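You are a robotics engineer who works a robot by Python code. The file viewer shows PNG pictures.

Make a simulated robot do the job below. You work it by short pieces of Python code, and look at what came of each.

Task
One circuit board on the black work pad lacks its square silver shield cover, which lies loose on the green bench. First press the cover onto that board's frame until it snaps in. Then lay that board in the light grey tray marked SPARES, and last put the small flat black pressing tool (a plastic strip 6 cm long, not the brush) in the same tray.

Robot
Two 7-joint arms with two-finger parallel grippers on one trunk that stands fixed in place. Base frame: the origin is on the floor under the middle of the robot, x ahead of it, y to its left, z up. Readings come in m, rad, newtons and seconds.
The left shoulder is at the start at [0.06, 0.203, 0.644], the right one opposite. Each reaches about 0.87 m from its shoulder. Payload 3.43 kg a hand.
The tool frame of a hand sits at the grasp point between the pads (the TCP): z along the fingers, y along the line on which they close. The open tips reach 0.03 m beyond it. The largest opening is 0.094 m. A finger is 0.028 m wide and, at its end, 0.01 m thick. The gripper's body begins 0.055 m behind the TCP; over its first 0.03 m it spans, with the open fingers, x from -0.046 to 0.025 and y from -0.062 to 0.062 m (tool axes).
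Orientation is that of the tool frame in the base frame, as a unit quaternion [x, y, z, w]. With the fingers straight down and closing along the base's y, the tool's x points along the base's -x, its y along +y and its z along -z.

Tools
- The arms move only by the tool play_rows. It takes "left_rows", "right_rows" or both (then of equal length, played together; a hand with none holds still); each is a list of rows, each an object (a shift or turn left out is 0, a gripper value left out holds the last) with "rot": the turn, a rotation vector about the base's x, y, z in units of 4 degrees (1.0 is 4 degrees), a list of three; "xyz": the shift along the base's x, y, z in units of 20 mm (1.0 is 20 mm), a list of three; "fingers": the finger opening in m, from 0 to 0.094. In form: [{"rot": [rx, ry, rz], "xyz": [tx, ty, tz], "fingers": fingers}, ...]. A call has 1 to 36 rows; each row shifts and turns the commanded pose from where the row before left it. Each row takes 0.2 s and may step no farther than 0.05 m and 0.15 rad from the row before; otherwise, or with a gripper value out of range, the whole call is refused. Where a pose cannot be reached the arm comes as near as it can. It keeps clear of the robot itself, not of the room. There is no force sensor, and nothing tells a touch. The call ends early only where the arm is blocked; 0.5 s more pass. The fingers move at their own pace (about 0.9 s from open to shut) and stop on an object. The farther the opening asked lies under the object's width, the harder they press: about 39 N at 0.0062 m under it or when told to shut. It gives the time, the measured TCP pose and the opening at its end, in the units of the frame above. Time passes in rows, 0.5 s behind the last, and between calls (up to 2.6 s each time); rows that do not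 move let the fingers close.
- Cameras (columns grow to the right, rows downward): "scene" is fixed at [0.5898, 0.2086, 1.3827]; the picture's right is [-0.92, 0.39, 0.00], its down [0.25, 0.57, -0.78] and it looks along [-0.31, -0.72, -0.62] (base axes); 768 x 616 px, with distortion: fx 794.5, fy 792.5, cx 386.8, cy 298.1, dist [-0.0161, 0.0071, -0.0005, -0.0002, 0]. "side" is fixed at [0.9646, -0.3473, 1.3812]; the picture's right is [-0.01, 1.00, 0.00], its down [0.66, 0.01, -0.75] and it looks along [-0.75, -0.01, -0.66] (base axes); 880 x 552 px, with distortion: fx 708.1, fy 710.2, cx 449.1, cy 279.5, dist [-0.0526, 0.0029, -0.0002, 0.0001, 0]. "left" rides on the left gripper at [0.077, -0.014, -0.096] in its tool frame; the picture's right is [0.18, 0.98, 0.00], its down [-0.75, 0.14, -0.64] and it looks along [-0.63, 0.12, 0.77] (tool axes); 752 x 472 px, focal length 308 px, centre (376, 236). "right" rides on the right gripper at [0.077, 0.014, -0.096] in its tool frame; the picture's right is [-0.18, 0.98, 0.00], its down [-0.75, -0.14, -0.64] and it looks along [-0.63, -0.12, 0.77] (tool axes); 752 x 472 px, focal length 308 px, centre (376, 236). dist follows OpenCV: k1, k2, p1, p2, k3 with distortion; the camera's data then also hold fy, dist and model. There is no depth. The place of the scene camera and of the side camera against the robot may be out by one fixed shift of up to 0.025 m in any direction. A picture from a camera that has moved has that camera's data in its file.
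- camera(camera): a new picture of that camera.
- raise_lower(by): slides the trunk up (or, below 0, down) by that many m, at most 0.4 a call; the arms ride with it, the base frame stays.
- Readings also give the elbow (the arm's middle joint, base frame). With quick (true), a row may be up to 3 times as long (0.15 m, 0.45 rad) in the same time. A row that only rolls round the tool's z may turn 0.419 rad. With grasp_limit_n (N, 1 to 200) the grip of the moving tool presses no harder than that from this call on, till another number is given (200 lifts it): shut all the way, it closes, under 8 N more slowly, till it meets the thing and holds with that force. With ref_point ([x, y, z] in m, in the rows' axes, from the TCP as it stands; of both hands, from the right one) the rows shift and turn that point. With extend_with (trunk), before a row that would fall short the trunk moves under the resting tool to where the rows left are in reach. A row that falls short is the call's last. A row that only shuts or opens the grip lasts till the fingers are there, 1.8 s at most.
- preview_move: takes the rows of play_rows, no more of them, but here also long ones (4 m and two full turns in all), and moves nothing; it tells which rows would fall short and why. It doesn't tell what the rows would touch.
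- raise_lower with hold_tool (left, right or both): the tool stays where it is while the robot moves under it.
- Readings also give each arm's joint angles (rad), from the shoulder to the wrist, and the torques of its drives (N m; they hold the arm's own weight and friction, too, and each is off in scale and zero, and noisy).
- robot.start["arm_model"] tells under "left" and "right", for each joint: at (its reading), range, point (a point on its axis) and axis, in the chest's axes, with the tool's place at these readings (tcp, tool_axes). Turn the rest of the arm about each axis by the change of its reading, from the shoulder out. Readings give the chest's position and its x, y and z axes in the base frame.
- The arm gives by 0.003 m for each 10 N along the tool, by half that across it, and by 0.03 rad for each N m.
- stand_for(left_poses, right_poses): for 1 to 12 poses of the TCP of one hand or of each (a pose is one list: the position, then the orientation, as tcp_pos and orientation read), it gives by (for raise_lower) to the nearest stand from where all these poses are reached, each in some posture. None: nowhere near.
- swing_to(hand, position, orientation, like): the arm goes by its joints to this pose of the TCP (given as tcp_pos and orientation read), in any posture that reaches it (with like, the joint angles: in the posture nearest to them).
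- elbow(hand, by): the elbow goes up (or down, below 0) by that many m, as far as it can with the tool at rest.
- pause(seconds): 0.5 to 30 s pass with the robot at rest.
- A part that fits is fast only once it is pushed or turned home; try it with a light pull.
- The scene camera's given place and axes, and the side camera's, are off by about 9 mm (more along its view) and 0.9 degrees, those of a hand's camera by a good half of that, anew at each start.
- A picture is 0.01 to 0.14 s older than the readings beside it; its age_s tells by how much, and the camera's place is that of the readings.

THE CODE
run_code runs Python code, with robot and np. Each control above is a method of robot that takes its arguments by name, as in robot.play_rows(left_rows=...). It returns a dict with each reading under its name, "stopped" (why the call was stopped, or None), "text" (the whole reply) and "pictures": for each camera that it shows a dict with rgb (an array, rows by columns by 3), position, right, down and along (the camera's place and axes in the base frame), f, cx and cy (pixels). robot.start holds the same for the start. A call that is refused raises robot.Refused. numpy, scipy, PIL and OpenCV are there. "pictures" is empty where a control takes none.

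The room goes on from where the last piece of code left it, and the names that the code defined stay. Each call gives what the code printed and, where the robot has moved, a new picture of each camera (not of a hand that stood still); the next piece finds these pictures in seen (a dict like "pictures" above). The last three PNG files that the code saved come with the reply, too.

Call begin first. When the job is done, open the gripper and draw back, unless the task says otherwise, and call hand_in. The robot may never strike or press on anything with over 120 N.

Request:
begin()

```text
The code runs in /workdir/runs/start0.
time: 0.0
left_tcp_pos: [0.3072, -0.0571, 0.939]
left_orientation: [0.0, 1.0, 0.001, 0.0]
left_finger_gap: 0.0942
left_joint angles: [-1.243, 0.438, -0.356, 0.993, -0.075, 2.009, 0.874]
left_joint torques: [-3.12, -7.46, -0.47, -5.69, 0.01, 0.06, 0.1]
left_elbow: [0.1327, 0.1468, 0.9784]
right_tcp_pos: [0.269, -0.361, 0.9393]
right_orientation: [0.0, 1.0, 0.001, -0.001]
right_finger_gap: 0.0941
right_joint angles: [0.609, -0.298, 0.429, 1.325, -0.244, 2.009, -0.304]
right_joint torques: [-1.05, -5.48, 1.29, -5.81, 0.02, 0.07, 0.06]
right_elbow: [0.0126, -0.2696, 0.9795]
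trunk travel left (down, up): [-0.199, 0.051]
chest position: [0.0015, -0.0013, 0.6429]
chest axes: [[1.0, 0.0003, -0.0012], [-0.0003, 1.0, 0.0011], [0.0012, -0.0011, 1.0]]
at 0 s; pictures: scene, right, left, side
```

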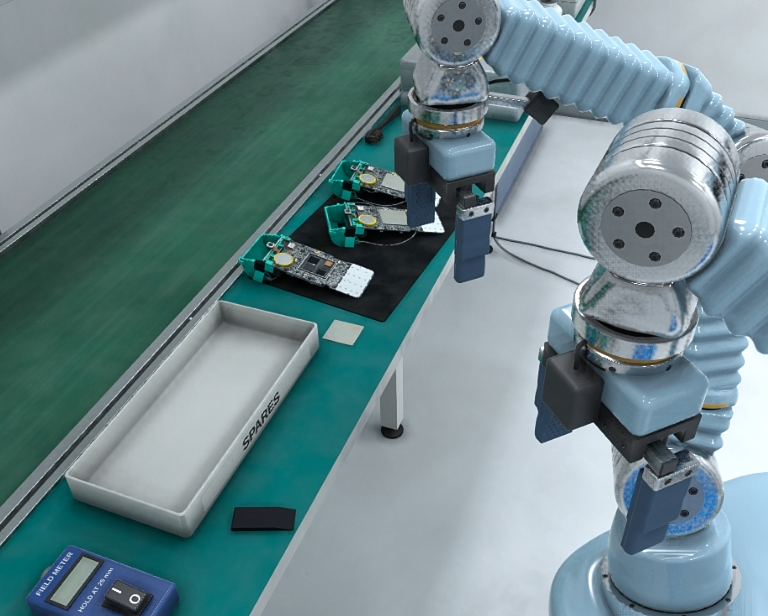

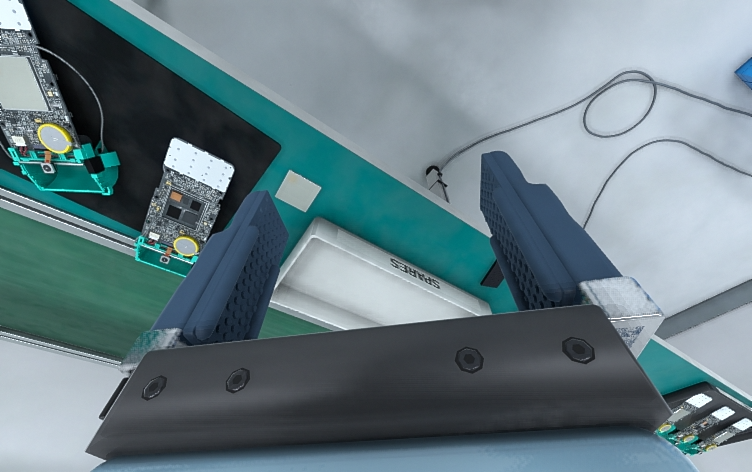

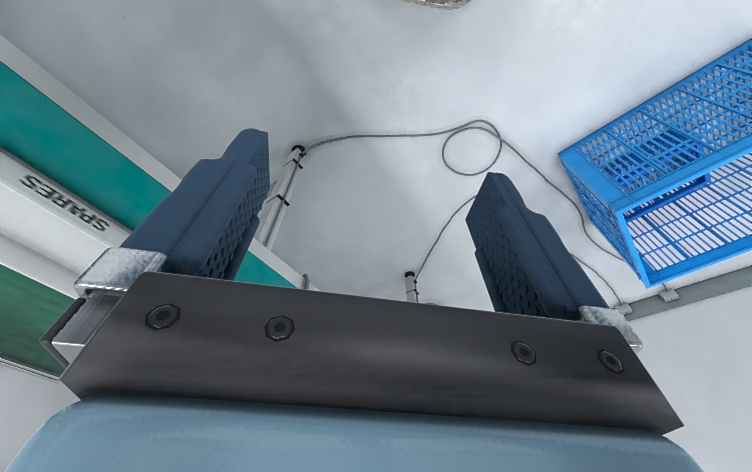

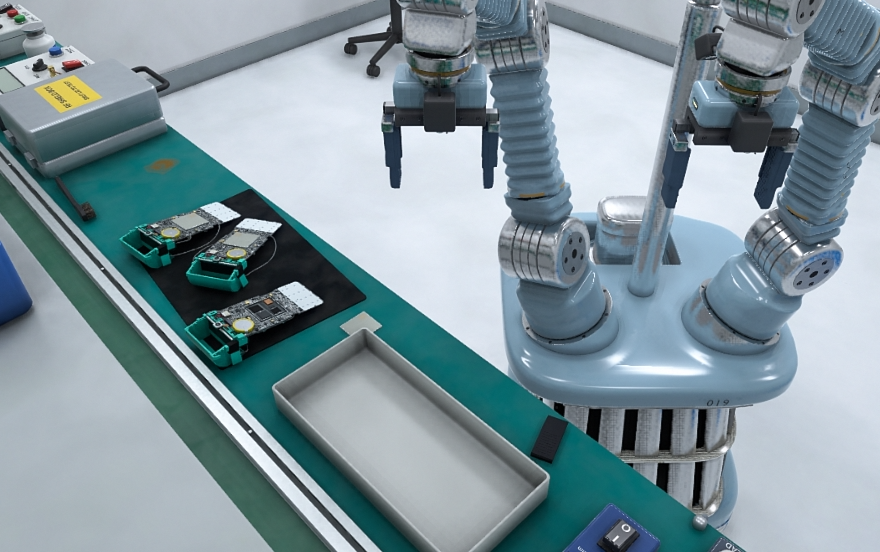

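```python
import numpy as np, cv2, json
from PIL import Image
S=robot.start
print(S.keys())
for k,v in S['pictures'].items():
    print(k,{a:(b if a!='rgb' else b.shape) for a,b in v.items()})
print(S['arm_model'])
def crop(p,box,name,s=4):
    im=p['rgb'] if isinstance(p,dict) else p
    x0,y0,x1,y1=box
    c=cv2.resize(im[y0:y1,x0:x1],None,fx=s,fy=s,interpolation=cv2.INTER_CUBIC)
    Image.fromarray(c).save(name)
P0=S['pictures']
crop(P0['scene'],(220,140,460,360),'a.png',4)
crop(P0['side'],(110,190,400,390),'b.png',4)
crop(P0['right'],(100,110,360,290),'c.png',4)
```

```text
dict_keys(['stopped', 'text', 'time', 'left_tcp_pos', 'left_orientation', 'left_finger_gap', 'left_joint angles', 'left_joint torques', 'left_elbow', 'right_tcp_pos', 'right_orientation', 'right_finger_gap', 'right_joint angles', 'right_joint torques', 'right_elbow', 'trunk travel left (down, up)', 'chest position', 'chest axes', 'pictures', 'arm_model'])
scene {'position': array([0.5898, 0.2086, 1.3827]), 'right': array([-0.9193,  0.3935,  0.    ]), 'down': array([ 0.2454,  0.5732, -0.7818]), 'along': array([-0.3077, -0.7187, -0.6235]), 'f': 794.5, 'cx': 386.8, 'cy': 298.1, 'fy': 792.5, 'dist': array([-0.0161,  0.0071, -0.0005, -0.0002,  0.    ]), 'model': 'radial', 'age_s': 0.104, 'rgb': (616, 768, 3)}
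right {'position': array([ 0.1943, -0.3459,  1.0359]), 'right': array([0.1833, 0.983 , 0.0018]), 'down': array([ 0.7549, -0.1421,  0.6402]), 'along': array([ 0.6297, -0.116 , -0.7681]), 'f': 307.5, 'cx': 376.0, 'cy': 236.0, 'age_s': 0.127, 'rgb': (472, 752, 3)}
left {'position': array([ 0.23  , -0.0719,  1.0357]), 'right': array([-1.849e-01,  9.827e-01,  7.000e-04]), 'down': array([0.7539, 0.1414, 0.6417]), 'along': array([ 0.6305,  0.1192, -0.767 ]), 'f': 307.5, 'cx': 376.0, 'cy': 236.0, 'age_s': 0.12, 'rgb': (472, 752, 3)}
side {'position': array([ 0.9646, -0.3473,  1.3812]), 'right': array([-0.0116,  0.9999,  0.    ]), 'down': array([ 0.6631,  0.0077, -0.7485]), 'along': array([-0.7484, -0.0087, -0.6632]), 'f': 708.1, 'cx': 449.1, 'cy': 279.5, 'fy': 710.2, 'dist': array([-0.0526,  0.0029, -0.0002,  0.0001,  0.    ]), 'model': 'radial', 'age_s': 0.107, 'rgb': (552, 880, 3)}
{'left': {'at': [-1.24233, 0.43825, -0.35517, 0.99257, -0.0747, 2.00852, 0.87476], 'range': [[-2.25147, 2.25147], [-1.46608, 2.05949], [-2.56563, 2.56563], [0.03491, 2.56563], [-2.86234, 2.86234], [-2.00713, 2.00713], [-3.00197, 3.00197]], 'point': [[0.0594, 0.1478, -0.1511], [0.0593, 0.2035, 0.0009], [0.0732, 0.1967, 0.1027], [0.1279, 0.1522, 0.3353], [0.1788, 0.0955, 0.4115], [0.3036, -0.054, 0.5035], [0.3038, -0.0542, 0.4335]], 'axis': [[-0.0011, 0.3439, 0.939], [0.9467, 0.303, -0.1099], [-0.1358, 0.0658, -0.9886], [0.7859, 0.6148, -0.0671], [-0.5795, 0.6942, -0.427], [0.7676, 0.641, 0.0004], [-0.0026, 0.0025, 1.0]], 'slides': [False, False, False, False, False, False, False], 'tcp': [0.3041, -0.0545, 0.2985], 'tool_axes': [[-1.0, 0.0003, -0.0026], [0.0003, 1.0, -0.0025], [0.0026, -0.0025, -1.0]]}, 'right': {'at': [0.60877, -0.29863, 0.4297, 1.3247, -0.24365, 2.0094, -0.30439], 'range': [[-2.25147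, 2.25147], [-1.46608, 2.05949], [-2.56563, 2.56563], [0.03491, 2.56563], [-2.86234, 2.86234], [-2.00713, 2.00713], [-3.00197, 3.00197]], 'point': [[0.0594, -0.1468, -0.1508], [0.0593, -0.2021, 0.0013], [0.0343, -0.2195, 0.0997], [0.0108, -0.2687, 0.3365], [0.0812, -0.3, 0.4118], [0.2671, -0.3584, 0.5036], [0.2672, -0.3585, 0.4336]], 'axis': [[0.0011, 0.3419, -0.9398], [0.5716, 0.7709, 0.2811], [-0.2425, -0.1686, 0.9554], [0.193, 0.9567, 0.2178], [0.8631, -0.2712, 0.4261], [0.3, 0.954, -0.0005], [0.0014, -0.0009, -1.0]], 'slides': [False, False, False, False, False, False, False], 'tcp': [0.2674, -0.3586, 0.2986], 'tool_axes': [[-1.0, 0.0003, -0.0014], [0.0003, 1.0, -0.0009], [0.0014, -0.0009, -1.0]]}}
at 0 s; pictures: a.png, b.png, c.png
```

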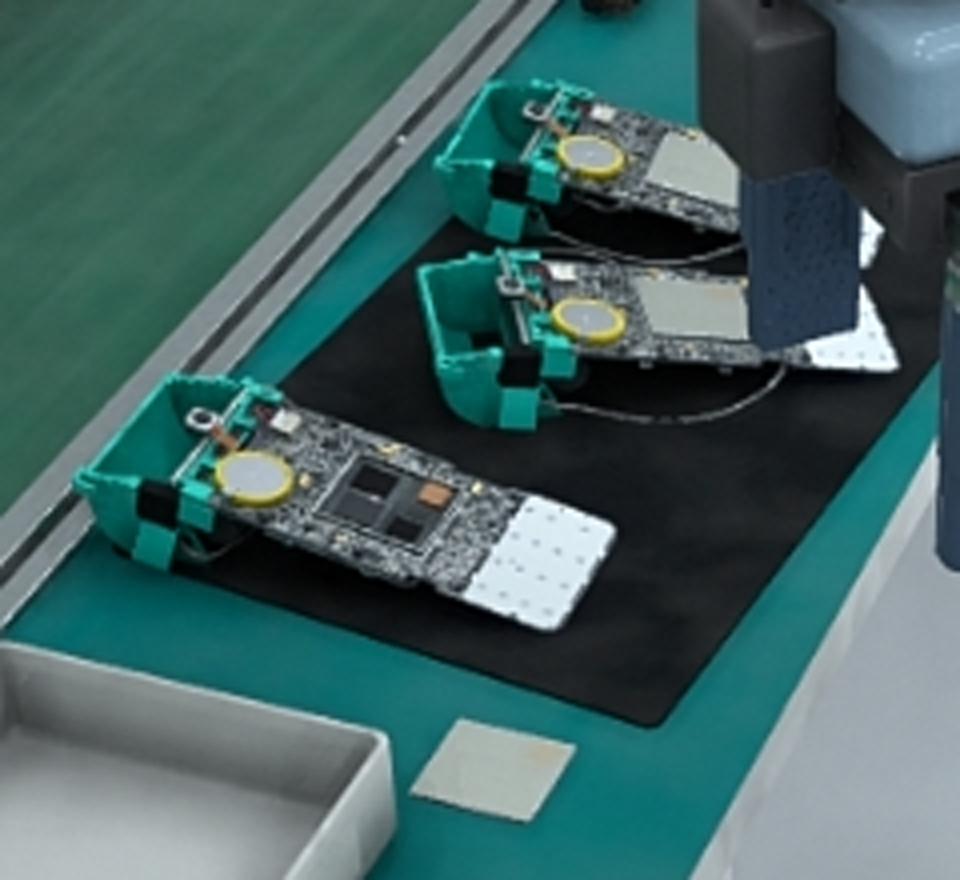

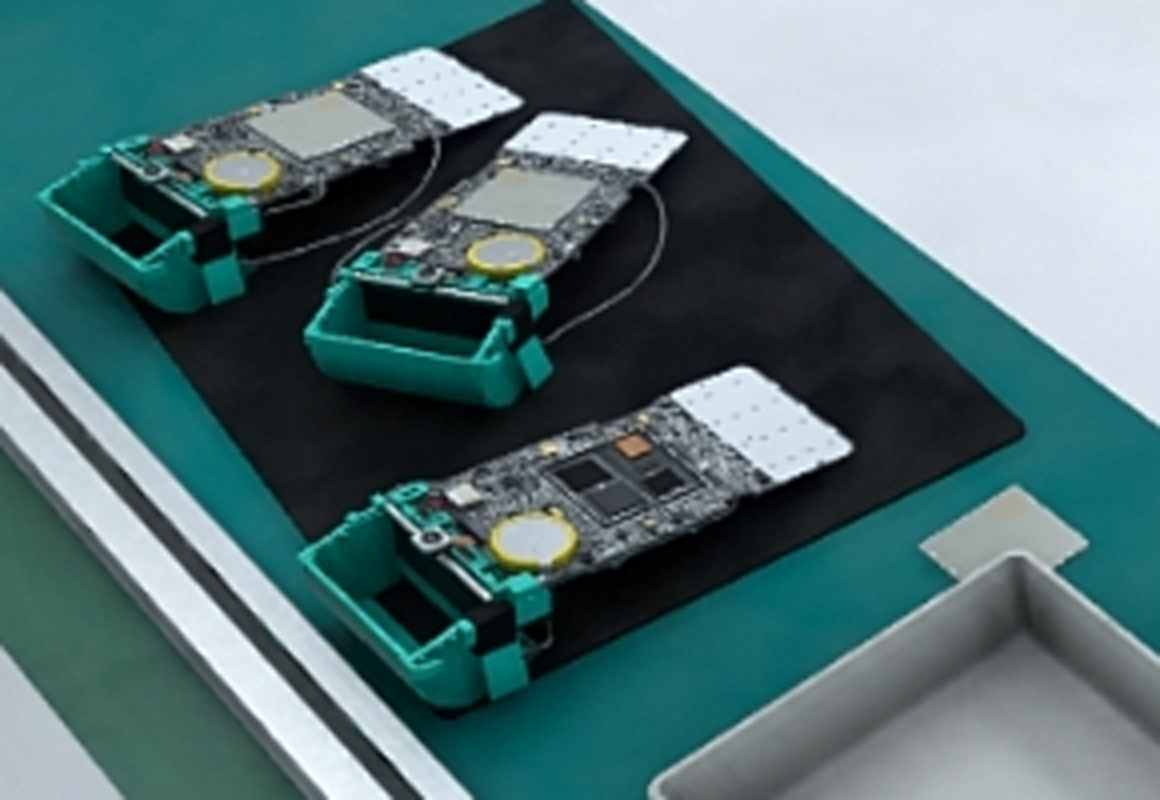

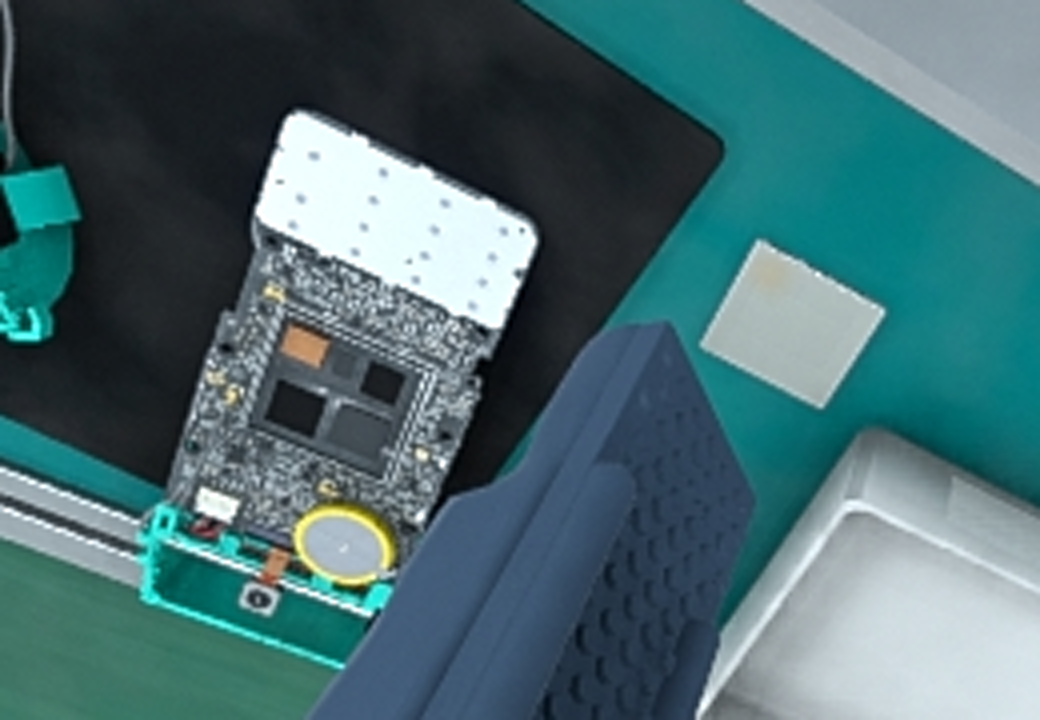

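```python
from scipy.spatial.transform import Rotation as Rot
from scipy.optimize import least_squares
np.set_printoptions(precision=4,suppress=True,linewidth=150)
def Kd(p):
    K=np.array([[p['f'],0,p['cx']],[0,p.get('fy',p['f']),p['cy']],[0,0,1.]])
    return K,np.array(p.get('dist',np.zeros(5)),float)
def Rc(p):
    M=np.array([p['right'],p['down'],p['along']]).T
    U,_,V=np.linalg.svd(M); return U@V
def ray(p,uv):
    K,d=Kd(p)
    n=cv2.undistortPoints(np.array([[uv]],float),K,d)[0,0]
    r=Rc(p)@np.array([n[0],n[1],1]); return np.array(p['position']),r/np.linalg.norm(r)
def proj(p,X):
    K,d=Kd(p); X=np.atleast_2d(X).astype(float)
    Xc=(X-p['position'])@Rc(p)
    return cv2.projectPoints(Xc,np.zeros(3),np.zeros(3),K,d)[0][:,0]
def onz(p,uv,z):
    o,r=ray(p,uv); return o+r*(z-o[2])/r[2]
def tri(obs):
    A=np.zeros((3,3));b=np.zeros(3)
    for p,uv in obs:
        o,r=ray(p,uv); M=np.eye(3)-np.outer(r,r);A+=M;b+=M@o
    X=np.linalg.solve(A,b)
    return X,[np.round(proj(p,X)[0]-uv,1) for p,uv in obs]
def cv(box,s,uv): return (box[0]+(uv[0]+.5)/s-.5, box[1]+(uv[1]+.5)/s-.5)
A=lambda u,v:(P0['scene'],cv((220,140),4,(u,v)))
B=lambda u,v:(P0['side'],cv((110,190),4,(u,v)))
C=lambda u,v:(P0['right'],cv((100,110),4,(u,v)))
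pts={'cov1':[A(576,744),B(1017,485),C(761,239)],
'cov2':[A(528,821),B(1089,542),C(886,311)],
'cov4':[A(460,718),B(920,546),C(700,345)],
'cov3':[A(411,793),C(822,409)],
'coin':[A(254,476),B(533,538),C(345,547)],
'orange':[A(433,494),B(632,445),C(305,345)],
'padc':[A(657,726),B(1025,432),C(724,148)],
'w1':[A(617,527),B(745,365),C(295,110)],
'w2':[A(555,631),B(853,446),C(538,225)],
'trayc':[A(385,735),B(1017,553),C(855,508)],
}
for k,o in pts.items(): print(k,*tri(o))
crop(P0['scene'],(40,280,340,560),'a.png',3)
crop(P0['side'],(260,300,640,552),'b.png',3)
```

```text
cov1 [ 0.3261 -0.4619  0.7607] [array([5.3, 3.5]), array([0.1, 0.6]), array([-4.1,  6.5])]
cov2 [ 0.3514 -0.4368  0.7605] [array([5.2, 2.9]), array([0.3, 1. ]), array([-3.6,  5.7])]
cov4 [ 0.3531 -0.4893  0.7593] [array([5.1, 3.1]), array([0.1, 1.3]), array([-3.6,  5.7])]
cov3 [ 0.3796 -0.4646  0.757 ] [array([3.8, 3.9]), array([-3.4,  4.6])]
coin [ 0.3816 -0.5977  0.7869] [array([5.1, 2.4]), array([0. , 3.2]), array([-4. ,  5.8])]
orange [ 0.327  -0.5815  0.7741] [array([5.4, 2.9]), array([0.1, 2.5]), array([-4.7,  6.6])]
padc [ 0.3011 -0.4615  0.7605] [array([4.4, 3.1]), array([0.4, 0.4]), array([-4.1,  5.9])]
w1 [ 0.2739 -0.5563  0.7622] [array([4.8, 3.1]), array([0.5, 1.5]), array([-5.4,  6.8])]
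w2 [ 0.3117 -0.515   0.7615] [array([5.1, 2.9]), array([0.7, 1.7]), array([-4.8,  6.4])]
trayc [ 0.3887 -0.4525  0.7931] [array([4.8, 3.4]), array([0.5, 1.3]), array([-4. ,  5.5])]
at 0 s; pictures: a.png, b.png
```

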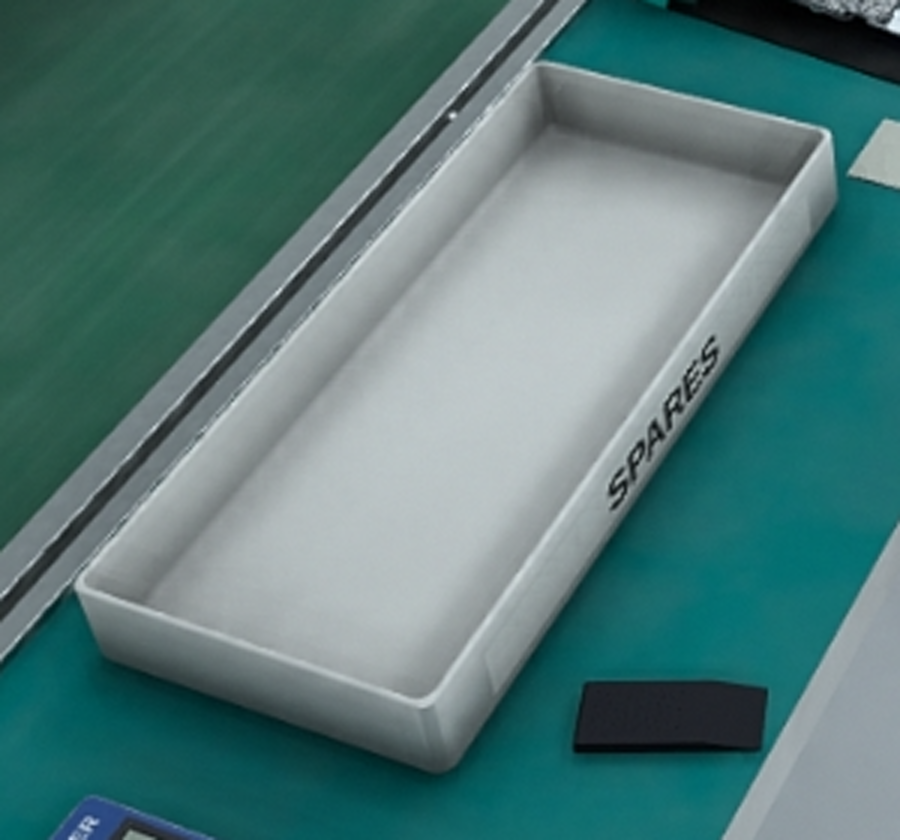

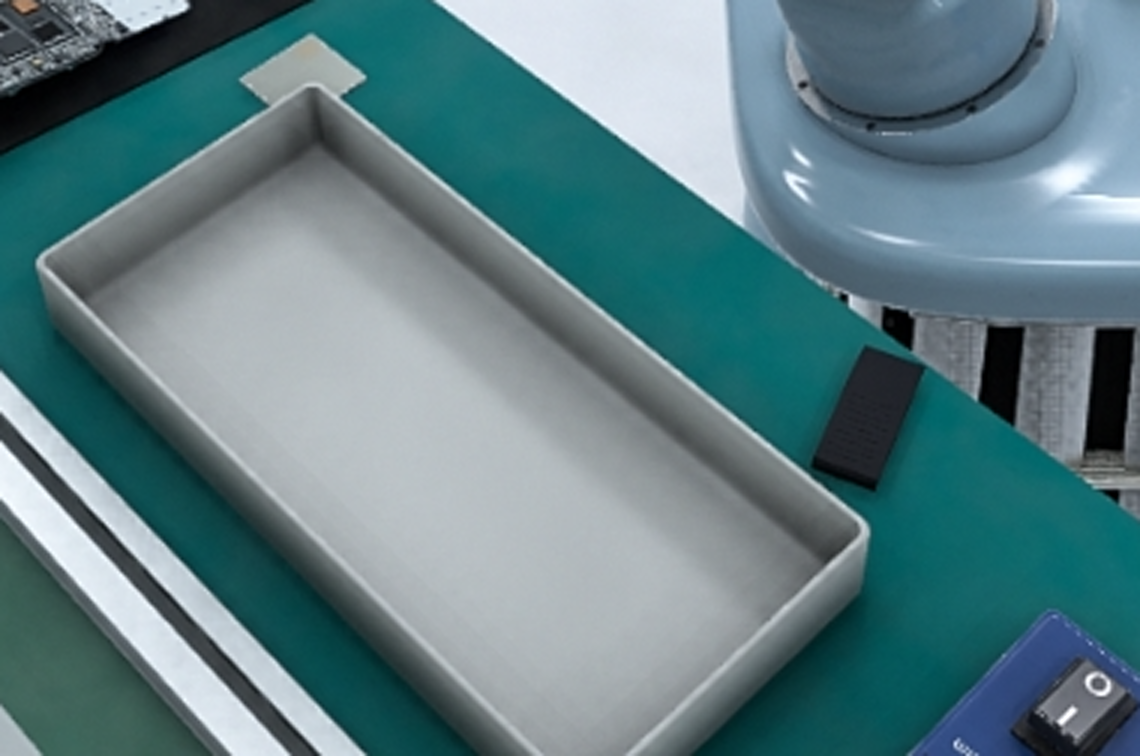

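```python
import pickle
ST={'last':S}
def pose(h='right',r=None):
    r=r or ST['last']
    return np.array(r[h+'_tcp_pos'],float),Rot.from_quat(r[h+'_orientation'])
RD=Rot.from_quat([0,1,0,0])
def ori(yaw,pitch=0,roll=0):
    # yaw about base z; pitch about the yawed y (pitch>0: fingers point back to -x'), roll about yawed x
    return Rot.from_euler('ZYX',[yaw,pitch,roll],degrees=True)*RD
def ypr(R): return (R*RD.inv()).as_euler('ZYX',degrees=True)
CMD={'right':pose('right'),'left':pose('left')}
def mkrows(p0,R0,p1,R1,step=0.025,astep=0.1,fingers=None,n=None):
    d=p1-p0; rv=(R1*R0.inv()).as_rotvec()
    n=n or max(1,int(np.ceil(max(np.linalg.norm(d)/step,np.linalg.norm(rv)/astep))))
    rows=[]
    for i in range(n):
        r={'xyz':list(map(float,d/n/0.02)),'rot':list(map(float,np.degrees(rv)/n/4))}
        if fingers is not None: r['fingers']=fingers
        rows.append(r)
    return rows
def report(r,h):
    p,R=pose(h,r)
    print(h,'t',r['time'],'pos',p,'ypr',ypr(R).round(2),'gap',r[h+'_finger_gap'],'stop',r['stopped'])
def move(p1,R1=None,h='right',step=0.025,astep=0.1,fingers=None,base='meas',quiet=False,**kw):
    p0,R0=pose(h) if base=='meas' else CMD[h]
    p1=np.array(p1,float); R1=R1 if R1 is not None else R0
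    rows=mkrows(p0,R0,p1,R1,step,astep,fingers)
    for i in range(0,len(rows),36):
        r=robot.play_rows(**{h+'_rows':rows[i:i+36]},**kw); ST['last']=r
        if r['stopped']: break
    CMD[h]=(p1,R1)
    if not quiet: report(r,h)
    return r
def prev(p1,R1,h='right'):
    p0,R0=pose(h)
    r=robot.preview_move(**{h+'_rows':mkrows(p0,R0,np.array(p1,float),R1,0.05,0.15)}); print(r['text'])
VIEWS=[]
def snap(cam='right',keep=True):
    r=robot.camera(camera=cam); p=r['pictures'][cam]
    if 'right_tcp_pos' in r: ST['last']=r
    p=dict(p); p['cam']=cam
    if cam in('left','right'): p['tcp']=pose(cam); p['gap']=ST['last'][cam+'_finger_gap']
    if keep: VIEWS.append(p)
    return p
prev([0.33,-0.53,0.90],ori(-42))
r=move([0.33,-0.53,0.90],ori(-42))
print(r['text'])
r=robot.camera(camera='right'); print(r['text']); print(r.keys())
```

```text
every row is in reach
right t 2.9 pos [ 0.331  -0.5288  0.9006] ypr [-41.94   0.07  -0.15] gap 0.0941 stop None
time: 2.9
left_tcp_pos: [0.3066, -0.0576, 0.9399]
left_orientation: [0.0, 1.0, 0.001, 0.0]
left_finger_gap: 0.0942
left_joint angles: [-1.241, 0.442, -0.354, 0.988, -0.073, 2.011, 0.874]
left_joint torques: [-3.05, -7.45, -0.49, -5.64, -0.01, 0.05, 0.13]
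left_elbow: [0.1327, 0.1468, 0.9784]
right_tcp_pos: [0.331, -0.5288, 0.9006]
right_orientation: [0.358, 0.934, -0.001, -0.001]
right_finger_gap: 0.0941
right_joint angles: [0.747, 0.084, 0.3, 0.894, -0.374, 1.981, 0.099]
right_joint torques: [-2.56, -12.18, 1.69, -5.81, 0.0, 0.09, 0.06]
right_elbow: [0.114, -0.351, 0.9494]
right joints allow a turn about the tool's z of: [2.793, -3.142]
trunk travel left (down, up): [-0.199, 0.051]
chest position: [0.001, -0.0008, 0.6427]
chest axes: [[1.0, 0.0, -0.0014], [0.0, 1.0, 0.0016], [0.0014, -0.0016, 1.0]]
taken
dict_keys(['stopped', 'text', 'taken', 'pictures'])
at 3 s; pictures: scene, right, side
```

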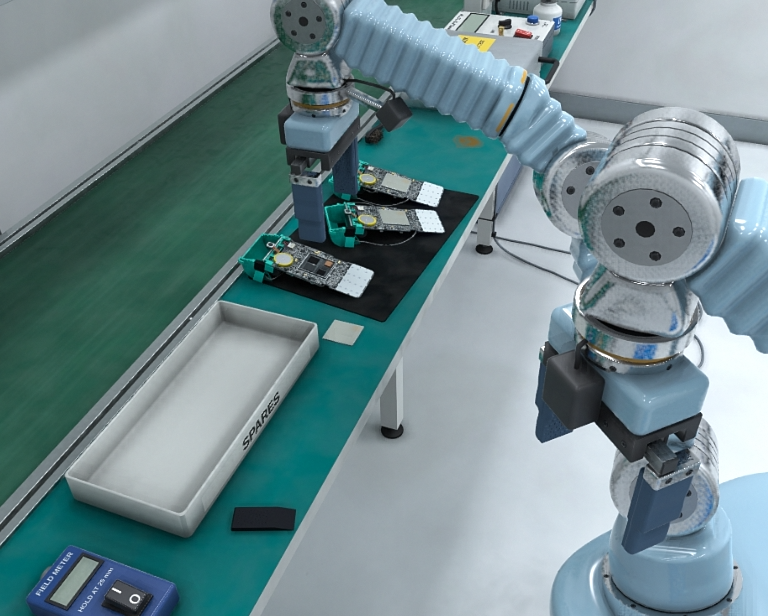

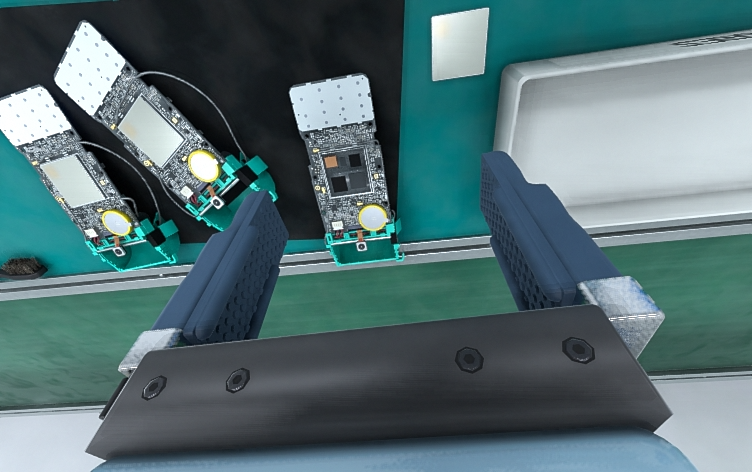

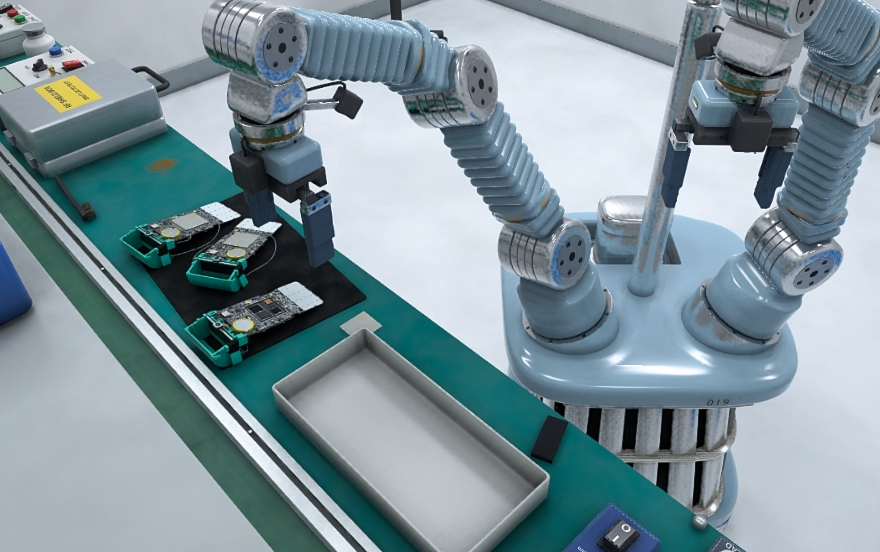

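```python
snap()
def view(p,R,h='right'):
    p0,R0=pose(h)
    t=robot.preview_move(**{h+'_rows':mkrows(p0,R0,np.array(p,float),R,0.05,0.15)})['text']
    if 'every row is in reach' not in t:
        print('skip',p,t); return None
    move(p,R,h=h); return snap(h)
for p,o in [([0.34,-0.56,0.855],(-42,0,0)),([0.37,-0.50,0.855],(-42,0,0)),([0.36,-0.52,0.86],(-80,0,0)),([0.36,-0.55,0.86],(-5,0,0)),
            ([0.33,-0.53,0.86],(-42,-20,0)),([0.33,-0.56,0.87],(-42,-5,20)),([0.36,-0.50,0.87],(-42,-5,-20)),([0.38,-0.54,0.88],(-120,0,0))]:
    view(p,ori(*o))
def sheet(ps,name,cols=2,s=1):
    ims=[p['rgb'] if isinstance(p,dict) else p for p in ps]
    while len(ims)%cols: ims.append(np.zeros_like(ims[0]))
    im=np.vstack([np.hstack(ims[i:i+cols]) for i in range(0,len(ims),cols)])
    Image.fromarray(cv2.resize(im,None,fx=s,fy=s,interpolation=cv2.INTER_CUBIC)).save(name)
sheet(VIEWS[1:5],'a.png'); sheet(VIEWS[5:9],'b.png')
```

```text
right t 4.0 pos [ 0.3389 -0.5587  0.8554] ypr [-41.84  -0.21   0.08] gap 0.0941 stop None
right t 5.2 pos [ 0.3714 -0.4997  0.8563] ypr [-42.09  -0.26  -0.02] gap 0.0941 stop None
right t 6.9 pos [ 0.3596 -0.521   0.8596] ypr [-80.35   0.41  -0.05] gap 0.0941 stop None
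right t 10.2 pos [ 0.3597 -0.5507  0.8592] ypr [-4.93 -0.45  0.13] gap 0.0941 stop None
right t 12.2 pos [ 0.3304 -0.5306  0.8604] ypr [-41.84 -19.55  -0.17] gap 0.0941 stop None
right t 13.7 pos [ 0.3298 -0.5597  0.8705] ypr [-41.99  -5.21  20.02] gap 0.0941 stop None
right t 16.4 pos [ 0.3597 -0.5006  0.8685] ypr [-41.96  -4.77 -20.04] gap 0.0941 stop None
right t 19.6 pos [ 0.3792 -0.5411  0.8791] ypr [-120.25   -0.16    0.04] gap 0.0941 stop None
at 20 s; pictures: scene, right, side, a.png, b.png
```

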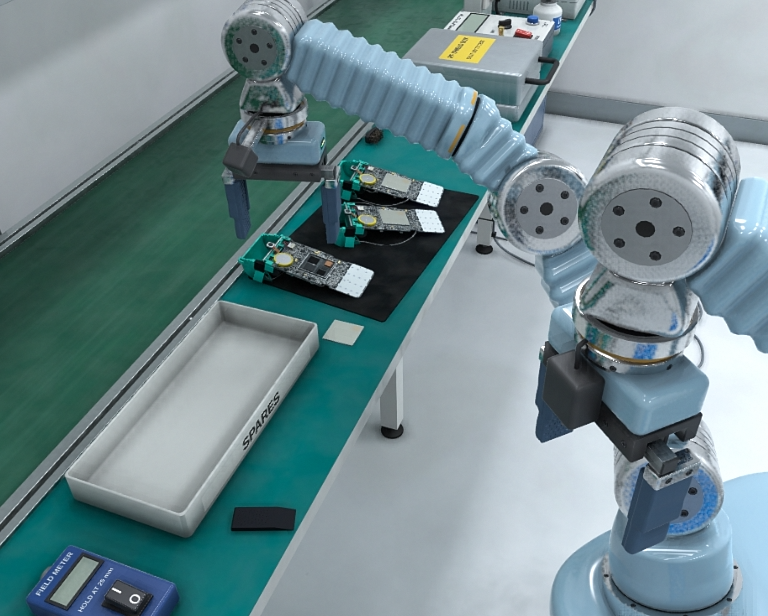

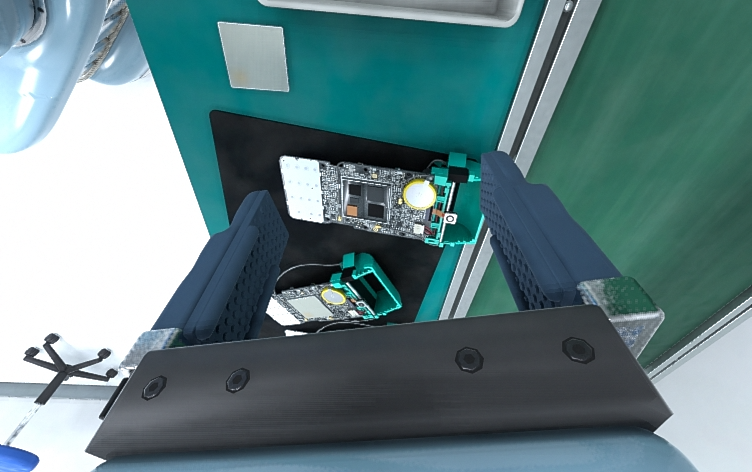

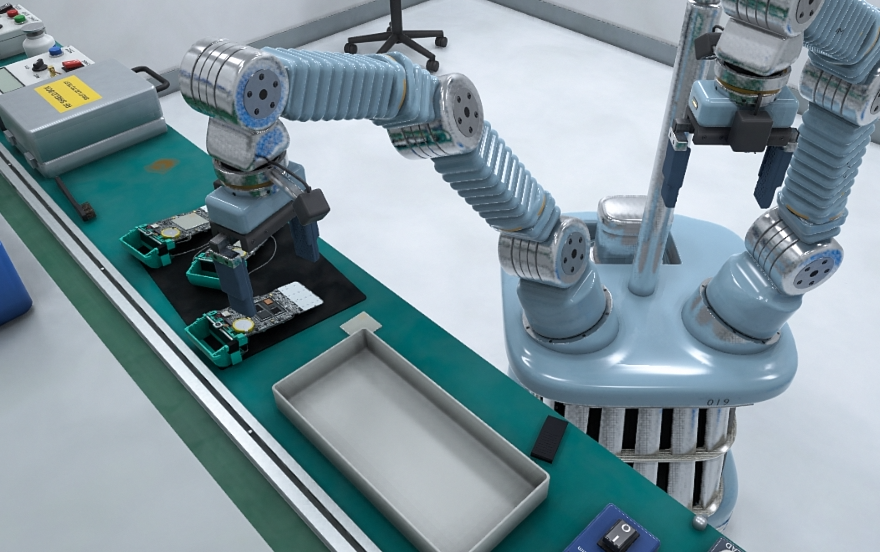

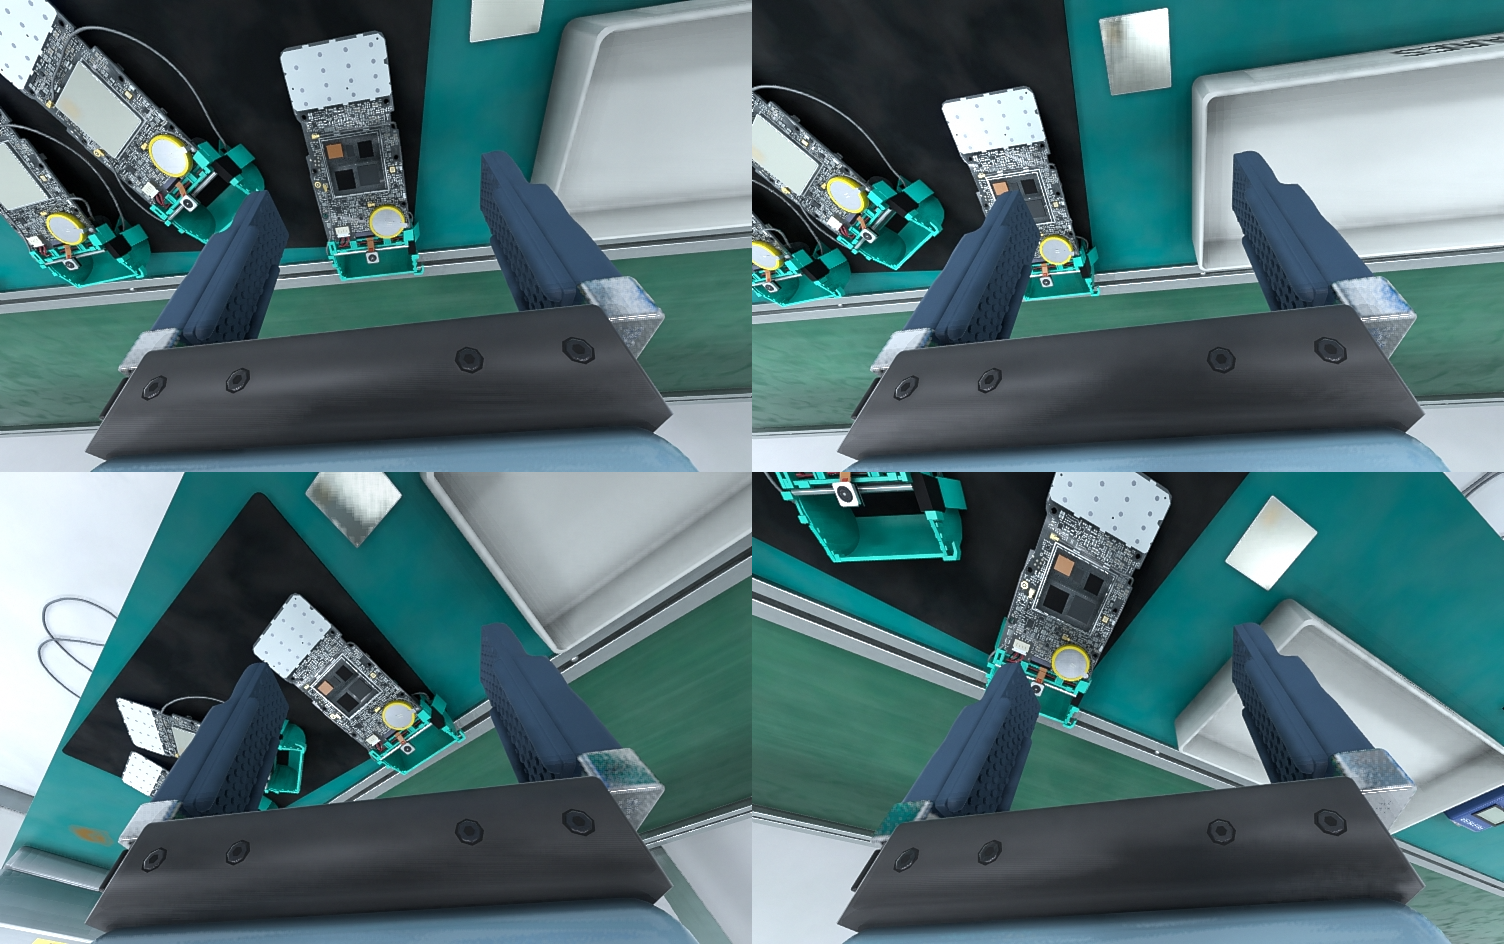

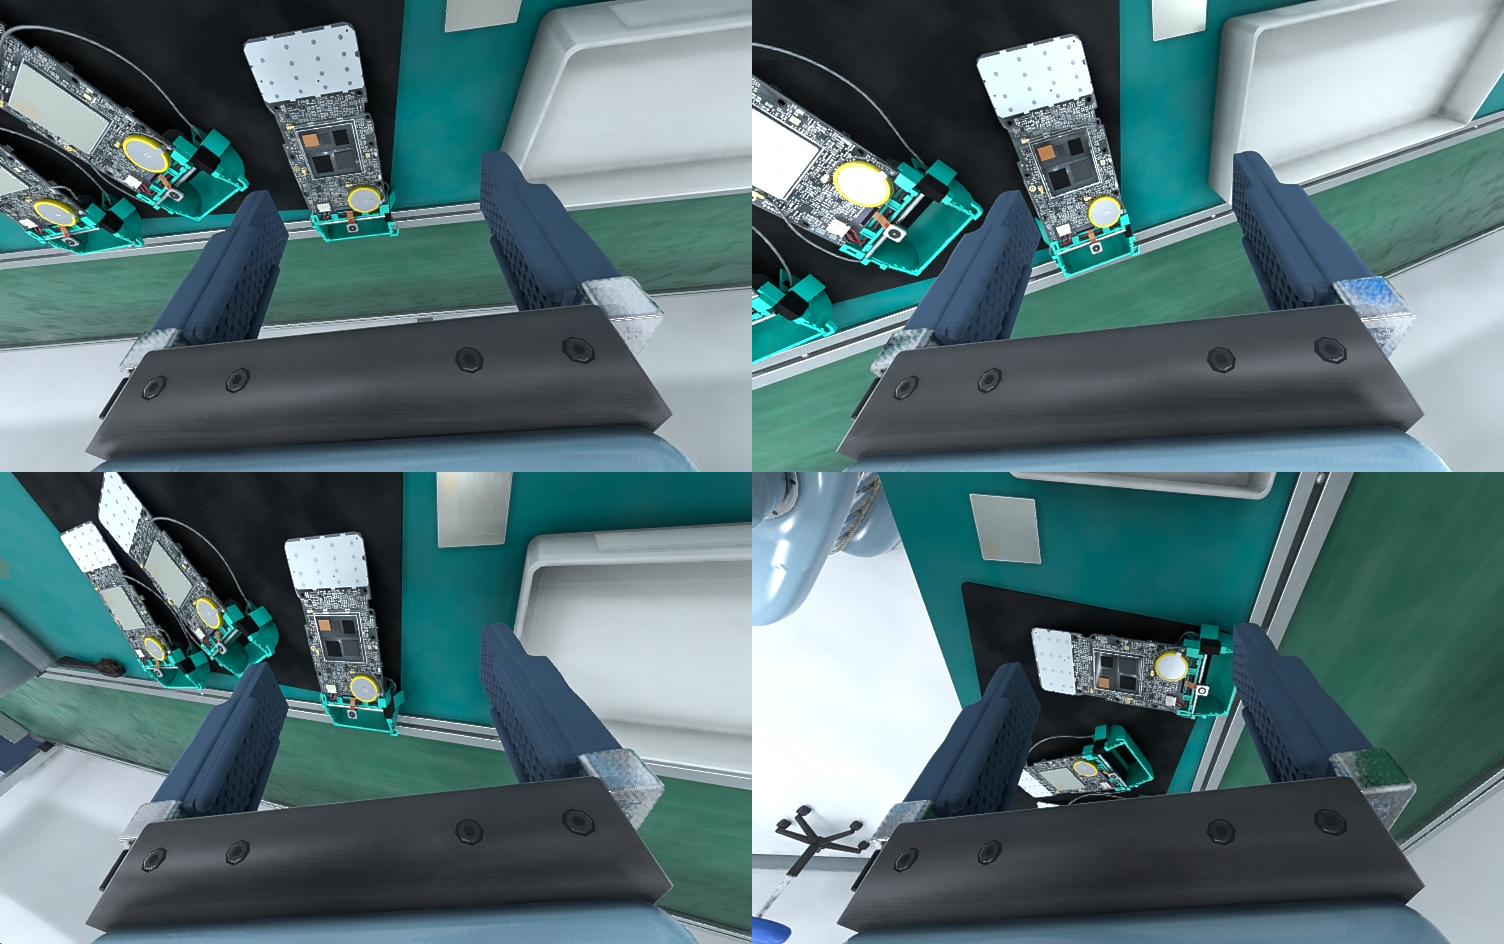

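```python
for v in VIEWS:
    p,R=v['tcp']; print(R.inv().apply(v['position']-p), (R.inv()*Rot.from_matrix(Rc(v))).as_rotvec(degrees=True).round(2), v['age_s'])
def frame(o,yaw,pitch=0,roll=0): return np.array(o,float),Rot.from_euler('ZYX',[yaw,pitch,roll],degrees=True)
def rect(v,F,ext,res=0.0002,interp=cv2.INTER_CUBIC):
    # image: columns = -y' ... rows = -x' (seen from above, x' up)
    o,R=F; x0,x1,y0,y1=ext
    xs=np.arange(x1,x0,-res); ys=np.arange(y1,y0,-res)
    X,Y=np.meshgrid(xs,ys,indexing='ij')
    W=o+R.apply(np.c_[X.ravel(),Y.ravel(),np.zeros(X.size)])
    Xc=(W-v['position'])@Rc(v); K,d=Kd(v)
    x=Xc[:,0]/Xc[:,2];y=Xc[:,1]/Xc[:,2];r2=x*x+y*y
    k=1+d[0]*r2+d[1]*r2*r2
    xd=x*k+2*d[2]*x*y+d[3]*(r2+2*x*x); yd=y*k+d[2]*(r2+2*y*y)+2*d[3]*x*y
    mu=(K[0,0]*xd+K[0,2]).reshape(X.shape).astype(np.float32); mv=(K[1,1]*yd+K[1,2]).reshape(X.shape).astype(np.float32)
    return cv2.remap(v['rgb'],mu,mv,interp),mu,mv
FB=frame([0.345,-0.573,0.774],-42,-10)
ext=(-0.08,0.08,-0.04,0.04)
sheet([rect(v,FB,ext,0.00025)[0] for v in VIEWS],'a.png',5)
```

```text
[ 0.0781  0.014  -0.0981] [-28.87 -34.89  96.06] 0.118
[ 0.0777  0.0147 -0.0959] [-28.89 -34.88  96.14] 0.129
[ 0.076   0.014  -0.0966] [-28.89 -34.88  95.92] 0.111
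[ 0.0761  0.0147 -0.0983] [-28.86 -35.05  96.01] 0.124
[ 0.0777  0.0156 -0.0961] [-28.95 -34.85  95.92] 0.118
[ 0.0772  0.0145 -0.097 ] [-29.06 -34.82  96.06] 0.115
[ 0.0776  0.0134 -0.0976] [-29.   -35.02  95.94] 0.112
[ 0.0771  0.0137 -0.0968] [-29.07 -34.88  96.14] 0.124
[ 0.0776  0.0133 -0.0975] [-28.91 -34.91  96.02] 0.118
at 20 s; pictures: a.png
```

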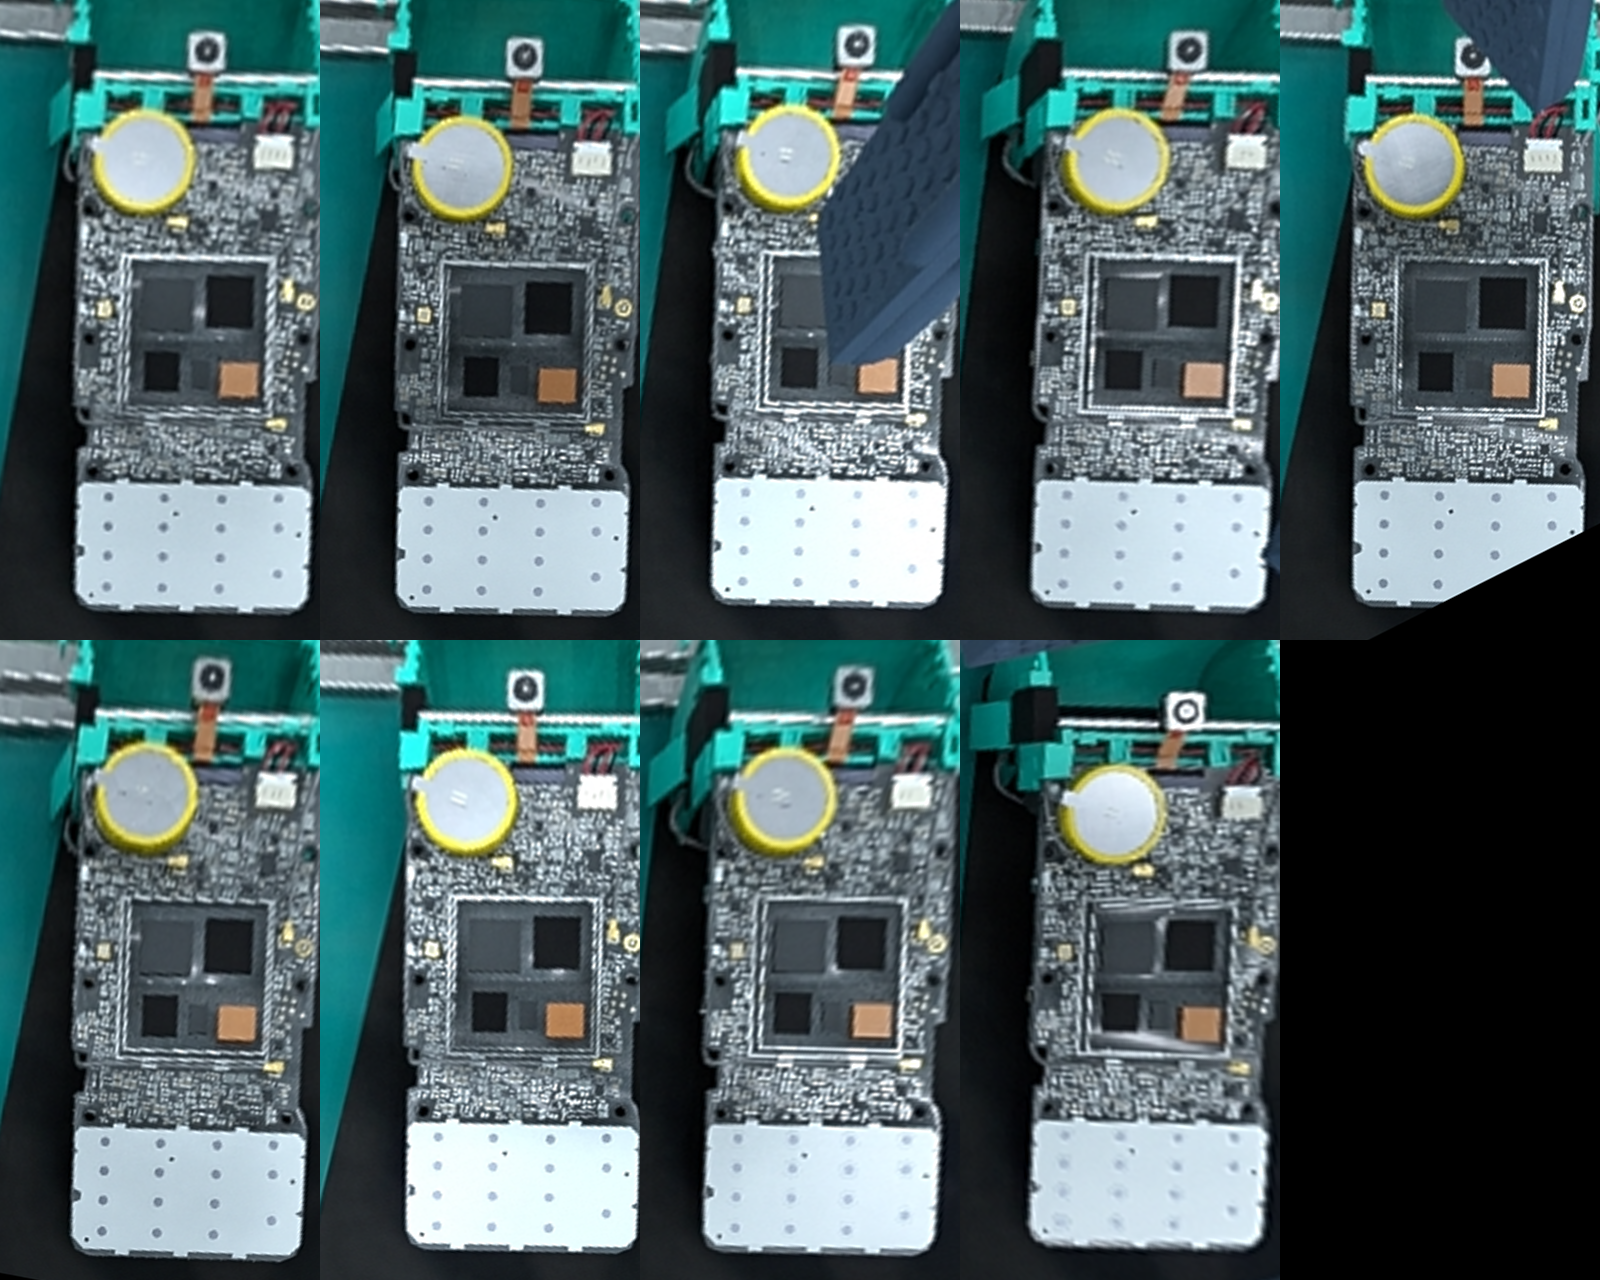

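```python
def gray(im): return cv2.cvtColor(im,cv2.COLOR_RGB2GRAY).astype(np.float32)
# gripper mask for open right hand
GM=np.zeros((472,752),np.uint8)
cv2.fillPoly(GM,[np.array([(80,472),(80,440),(115,350),(150,322),(205,235),(250,185),(272,186),(294,232),(268,338),(515,308),(476,205),(476,148),(508,146),(556,180),(622,272),(670,312),(680,420),(704,472)])],1)
def match(ref,others,F,ext,res=0.00025,hw=14,sr=16,npts=150,thr=0.7,maskref=None):
    ir,mu,mv=rect(ref,F,ext,res); g=cv2.GaussianBlur(gray(ir),(0,0),1.5)
    def valid(v,mu,mv):
        m=(1-GM) if v.get('cam')=='right' else np.ones(v['rgb'].shape[:2],np.uint8)
        return cv2.erode(cv2.remap(m,mu,mv,cv2.INTER_NEAREST),np.ones((2*hw+1,2*hw+1),np.uint8))
    m=valid(ref,mu,mv); b=hw+sr+2; m[:b]=0;m[-b:]=0;m[:,:b]=0;m[:,-b:]=0
    if maskref is not None: m=m*maskref
    c=cv2.goodFeaturesToTrack(g,npts,0.01,12,mask=m,blockSize=7)[:,0].astype(int)
    tr=[{id(ref):(float(mu[y,x]),float(mv[y,x]))} for x,y in c]
    for v in others:
        if v is ref: continue
        iv,nu,nv=rect(v,F,ext,res); h=cv2.GaussianBlur(gray(iv),(0,0),1.5); mm=valid(v,nu,nv)
        for t,(x,y) in zip(tr,c):
            s=cv2.matchTemplate(h[y-hw-sr:y+hw+sr+1,x-hw-sr:x+hw+sr+1],g[y-hw:y+hw+1,x-hw:x+hw+1],cv2.TM_CCOEFF_NORMED)
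            j,i=np.unravel_index(s.argmax(),s.shape)
            if s[j,i]<thr or min(i,j)==0 or max(i,j)==2*sr: continue
            dx=.5*(s[j,i-1]-s[j,i+1])/(s[j,i-1]-2*s[j,i]+s[j,i+1]); dy=.5*(s[j-1,i]-s[j+1,i])/(s[j-1,i]-2*s[j,i]+s[j+1,i])
            X,Y=x+i-sr+dx,y+j-sr+dy
            if not mm[int(Y),int(X)]: continue
            t[id(v)]=(float(cv2.getRectSubPix(nu,(1,1),(X,Y))[0,0]),float(cv2.getRectSubPix(nv,(1,1),(X,Y))[0,0]))
    return tr
ext=(-0.09,0.085,-0.05,0.04)
TR=[t for t in match(VIEWS[1],VIEWS,FB,ext,npts=220) if len(t)>=6]
print(len(TR),[sum(id(v) in t for t in TR) for v in VIEWS])
def corr(v,he,dv=None):
    R=Rc(v); q=dict(v)
    pos=np.array(v['position'])+R@he[:3]; R2=R@Rot.from_rotvec(he[3:6]).as_matrix()
    if dv is not None: pos=pos+dv[:3]; R2=Rot.from_rotvec(dv[3:]).as_matrix()@R2
    q['position']=pos; q['right'],q['down'],q['along']=R2.T
    return q
def ba(views,TR,perview=None,fitf=False):
    n=len(views)
    UV=np.full((len(TR),n,2),np.nan)
    for i,t in enumerate(TR):
        for j,v in enumerate(views):
            if id(v) in t: UV[i,j]=t[id(v)]
    ok=~np.isnan(UV[...,0])
    def solve(x):
        cs=[corr(v,x[:6],x[7+6*j:13+6*j] if perview else None) for j,v in enumerate(views)]
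        f=307.5*(1+x[6]*fitf)
        O=np.array([c['position'] for c in cs]); Rs=np.array([Rc(c) for c in cs])
        d=np.concatenate([(np.nan_to_num(UV)-[376,236])/f,np.ones(UV.shape[:2]+(1,))],2)
        r=np.einsum('jab,ijb->ija',Rs,d); r/=np.linalg.norm(r,axis=2,keepdims=True)
        M=(np.eye(3)-r[...,None]*r[...,None,:])*ok[...,None,None]
        X=np.linalg.solve(M.sum(1),np.einsum('ijab,jb->ia',M,O)[...,None])[...,0]
        Xc=np.einsum('jab,ija->ijb',Rs,X[:,None]-O[None])
        e=Xc[...,:2]/Xc[...,2:]*f+[376,236]-np.nan_to_num(UV)
        return X,e,cs
    def res(x):
        X,e,_=solve(x); e=e[ok].ravel()/0.3
        e=np.sign(e)*np.sqrt(2*(np.sqrt(1+e*e)-1))
        pr=[x[:3]/0.005,x[3:6]/0.01,[x[6]/0.01]]
        if perview: pr.append((x[7:].reshape(-1,6)/np.array([perview[0]]*3+[perview[1]]*3)).ravel())
        return np.concatenate([e]+pr)
    s=least_squares(res,np.zeros(7+(6*n if perview else 0)),x_scale=1e-3)
    X,e,cs=solve(s.x)
    print('he',s.x[:3]*1000,np.degrees(s.x[3:6]),'f',s.x[6],'med err',np.median(np.linalg.norm(e[ok],axis=1)))
    cov=np.linalg.inv(s.jac.T@s.jac); print('sd',np.sqrt(np.diag(cov))[:7]*1000)
    if perview: print(s.x[7:].reshape(-1,6)*1000)
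    return s.x,X,e,cs,ok
x1,X1,e1,cs1,ok=ba(VIEWS,TR)
x2,X2,e2,cs2,ok=ba(VIEWS,TR,(0.0006,0.002))
```

```text
186 [186, 186, 116, 162, 158, 175, 179, 177, 158]
he [-1.8783 -3.1668  1.4183] [0.177  0.1837 1.1291] f 0.0 med err 0.7754432590343875
sd [ 0.0981  0.1036  0.0975  0.3964  0.4211  0.4943 10.    ]
he [ 1.2453 -2.1958  0.3782] [ 0.1464 -0.1876  0.1443] f 4.797837034106137e-21 med err 0.11990053763180014
sd [ 0.5986  0.905   1.8515  1.8045  2.8296  3.1372 10.    ]
[[ 0.5057 -0.0421 -0.6422 -0.0206 -1.147  -2.865 ]
 [ 0.98   -0.7641  0.9166  0.1222  0.1274 -2.5771]
 [-0.1812  1.2288  0.3185  0.6673 -1.69   -2.4049]
 [-0.7277 -0.1097 -1.2055  2.7627 -0.0284  5.61  ]
 [-0.2509 -0.6825  0.9685 -0.3197 -0.9014 -2.5901]
 [-0.6623 -0.1595  0.0182 -3.3988  4.8575  8.7959]
 [ 0.3881  0.5423 -0.204   1.072  -1.097  -2.0308]
 [-0.1191  0.2271 -0.0288 -1.7633 -2.1092 -1.5036]
 [ 0.0665 -0.2421 -0.1413  1.901   0.5065 -1.2144]]
at 20 s; pictures: none, as the robot has not moved
```

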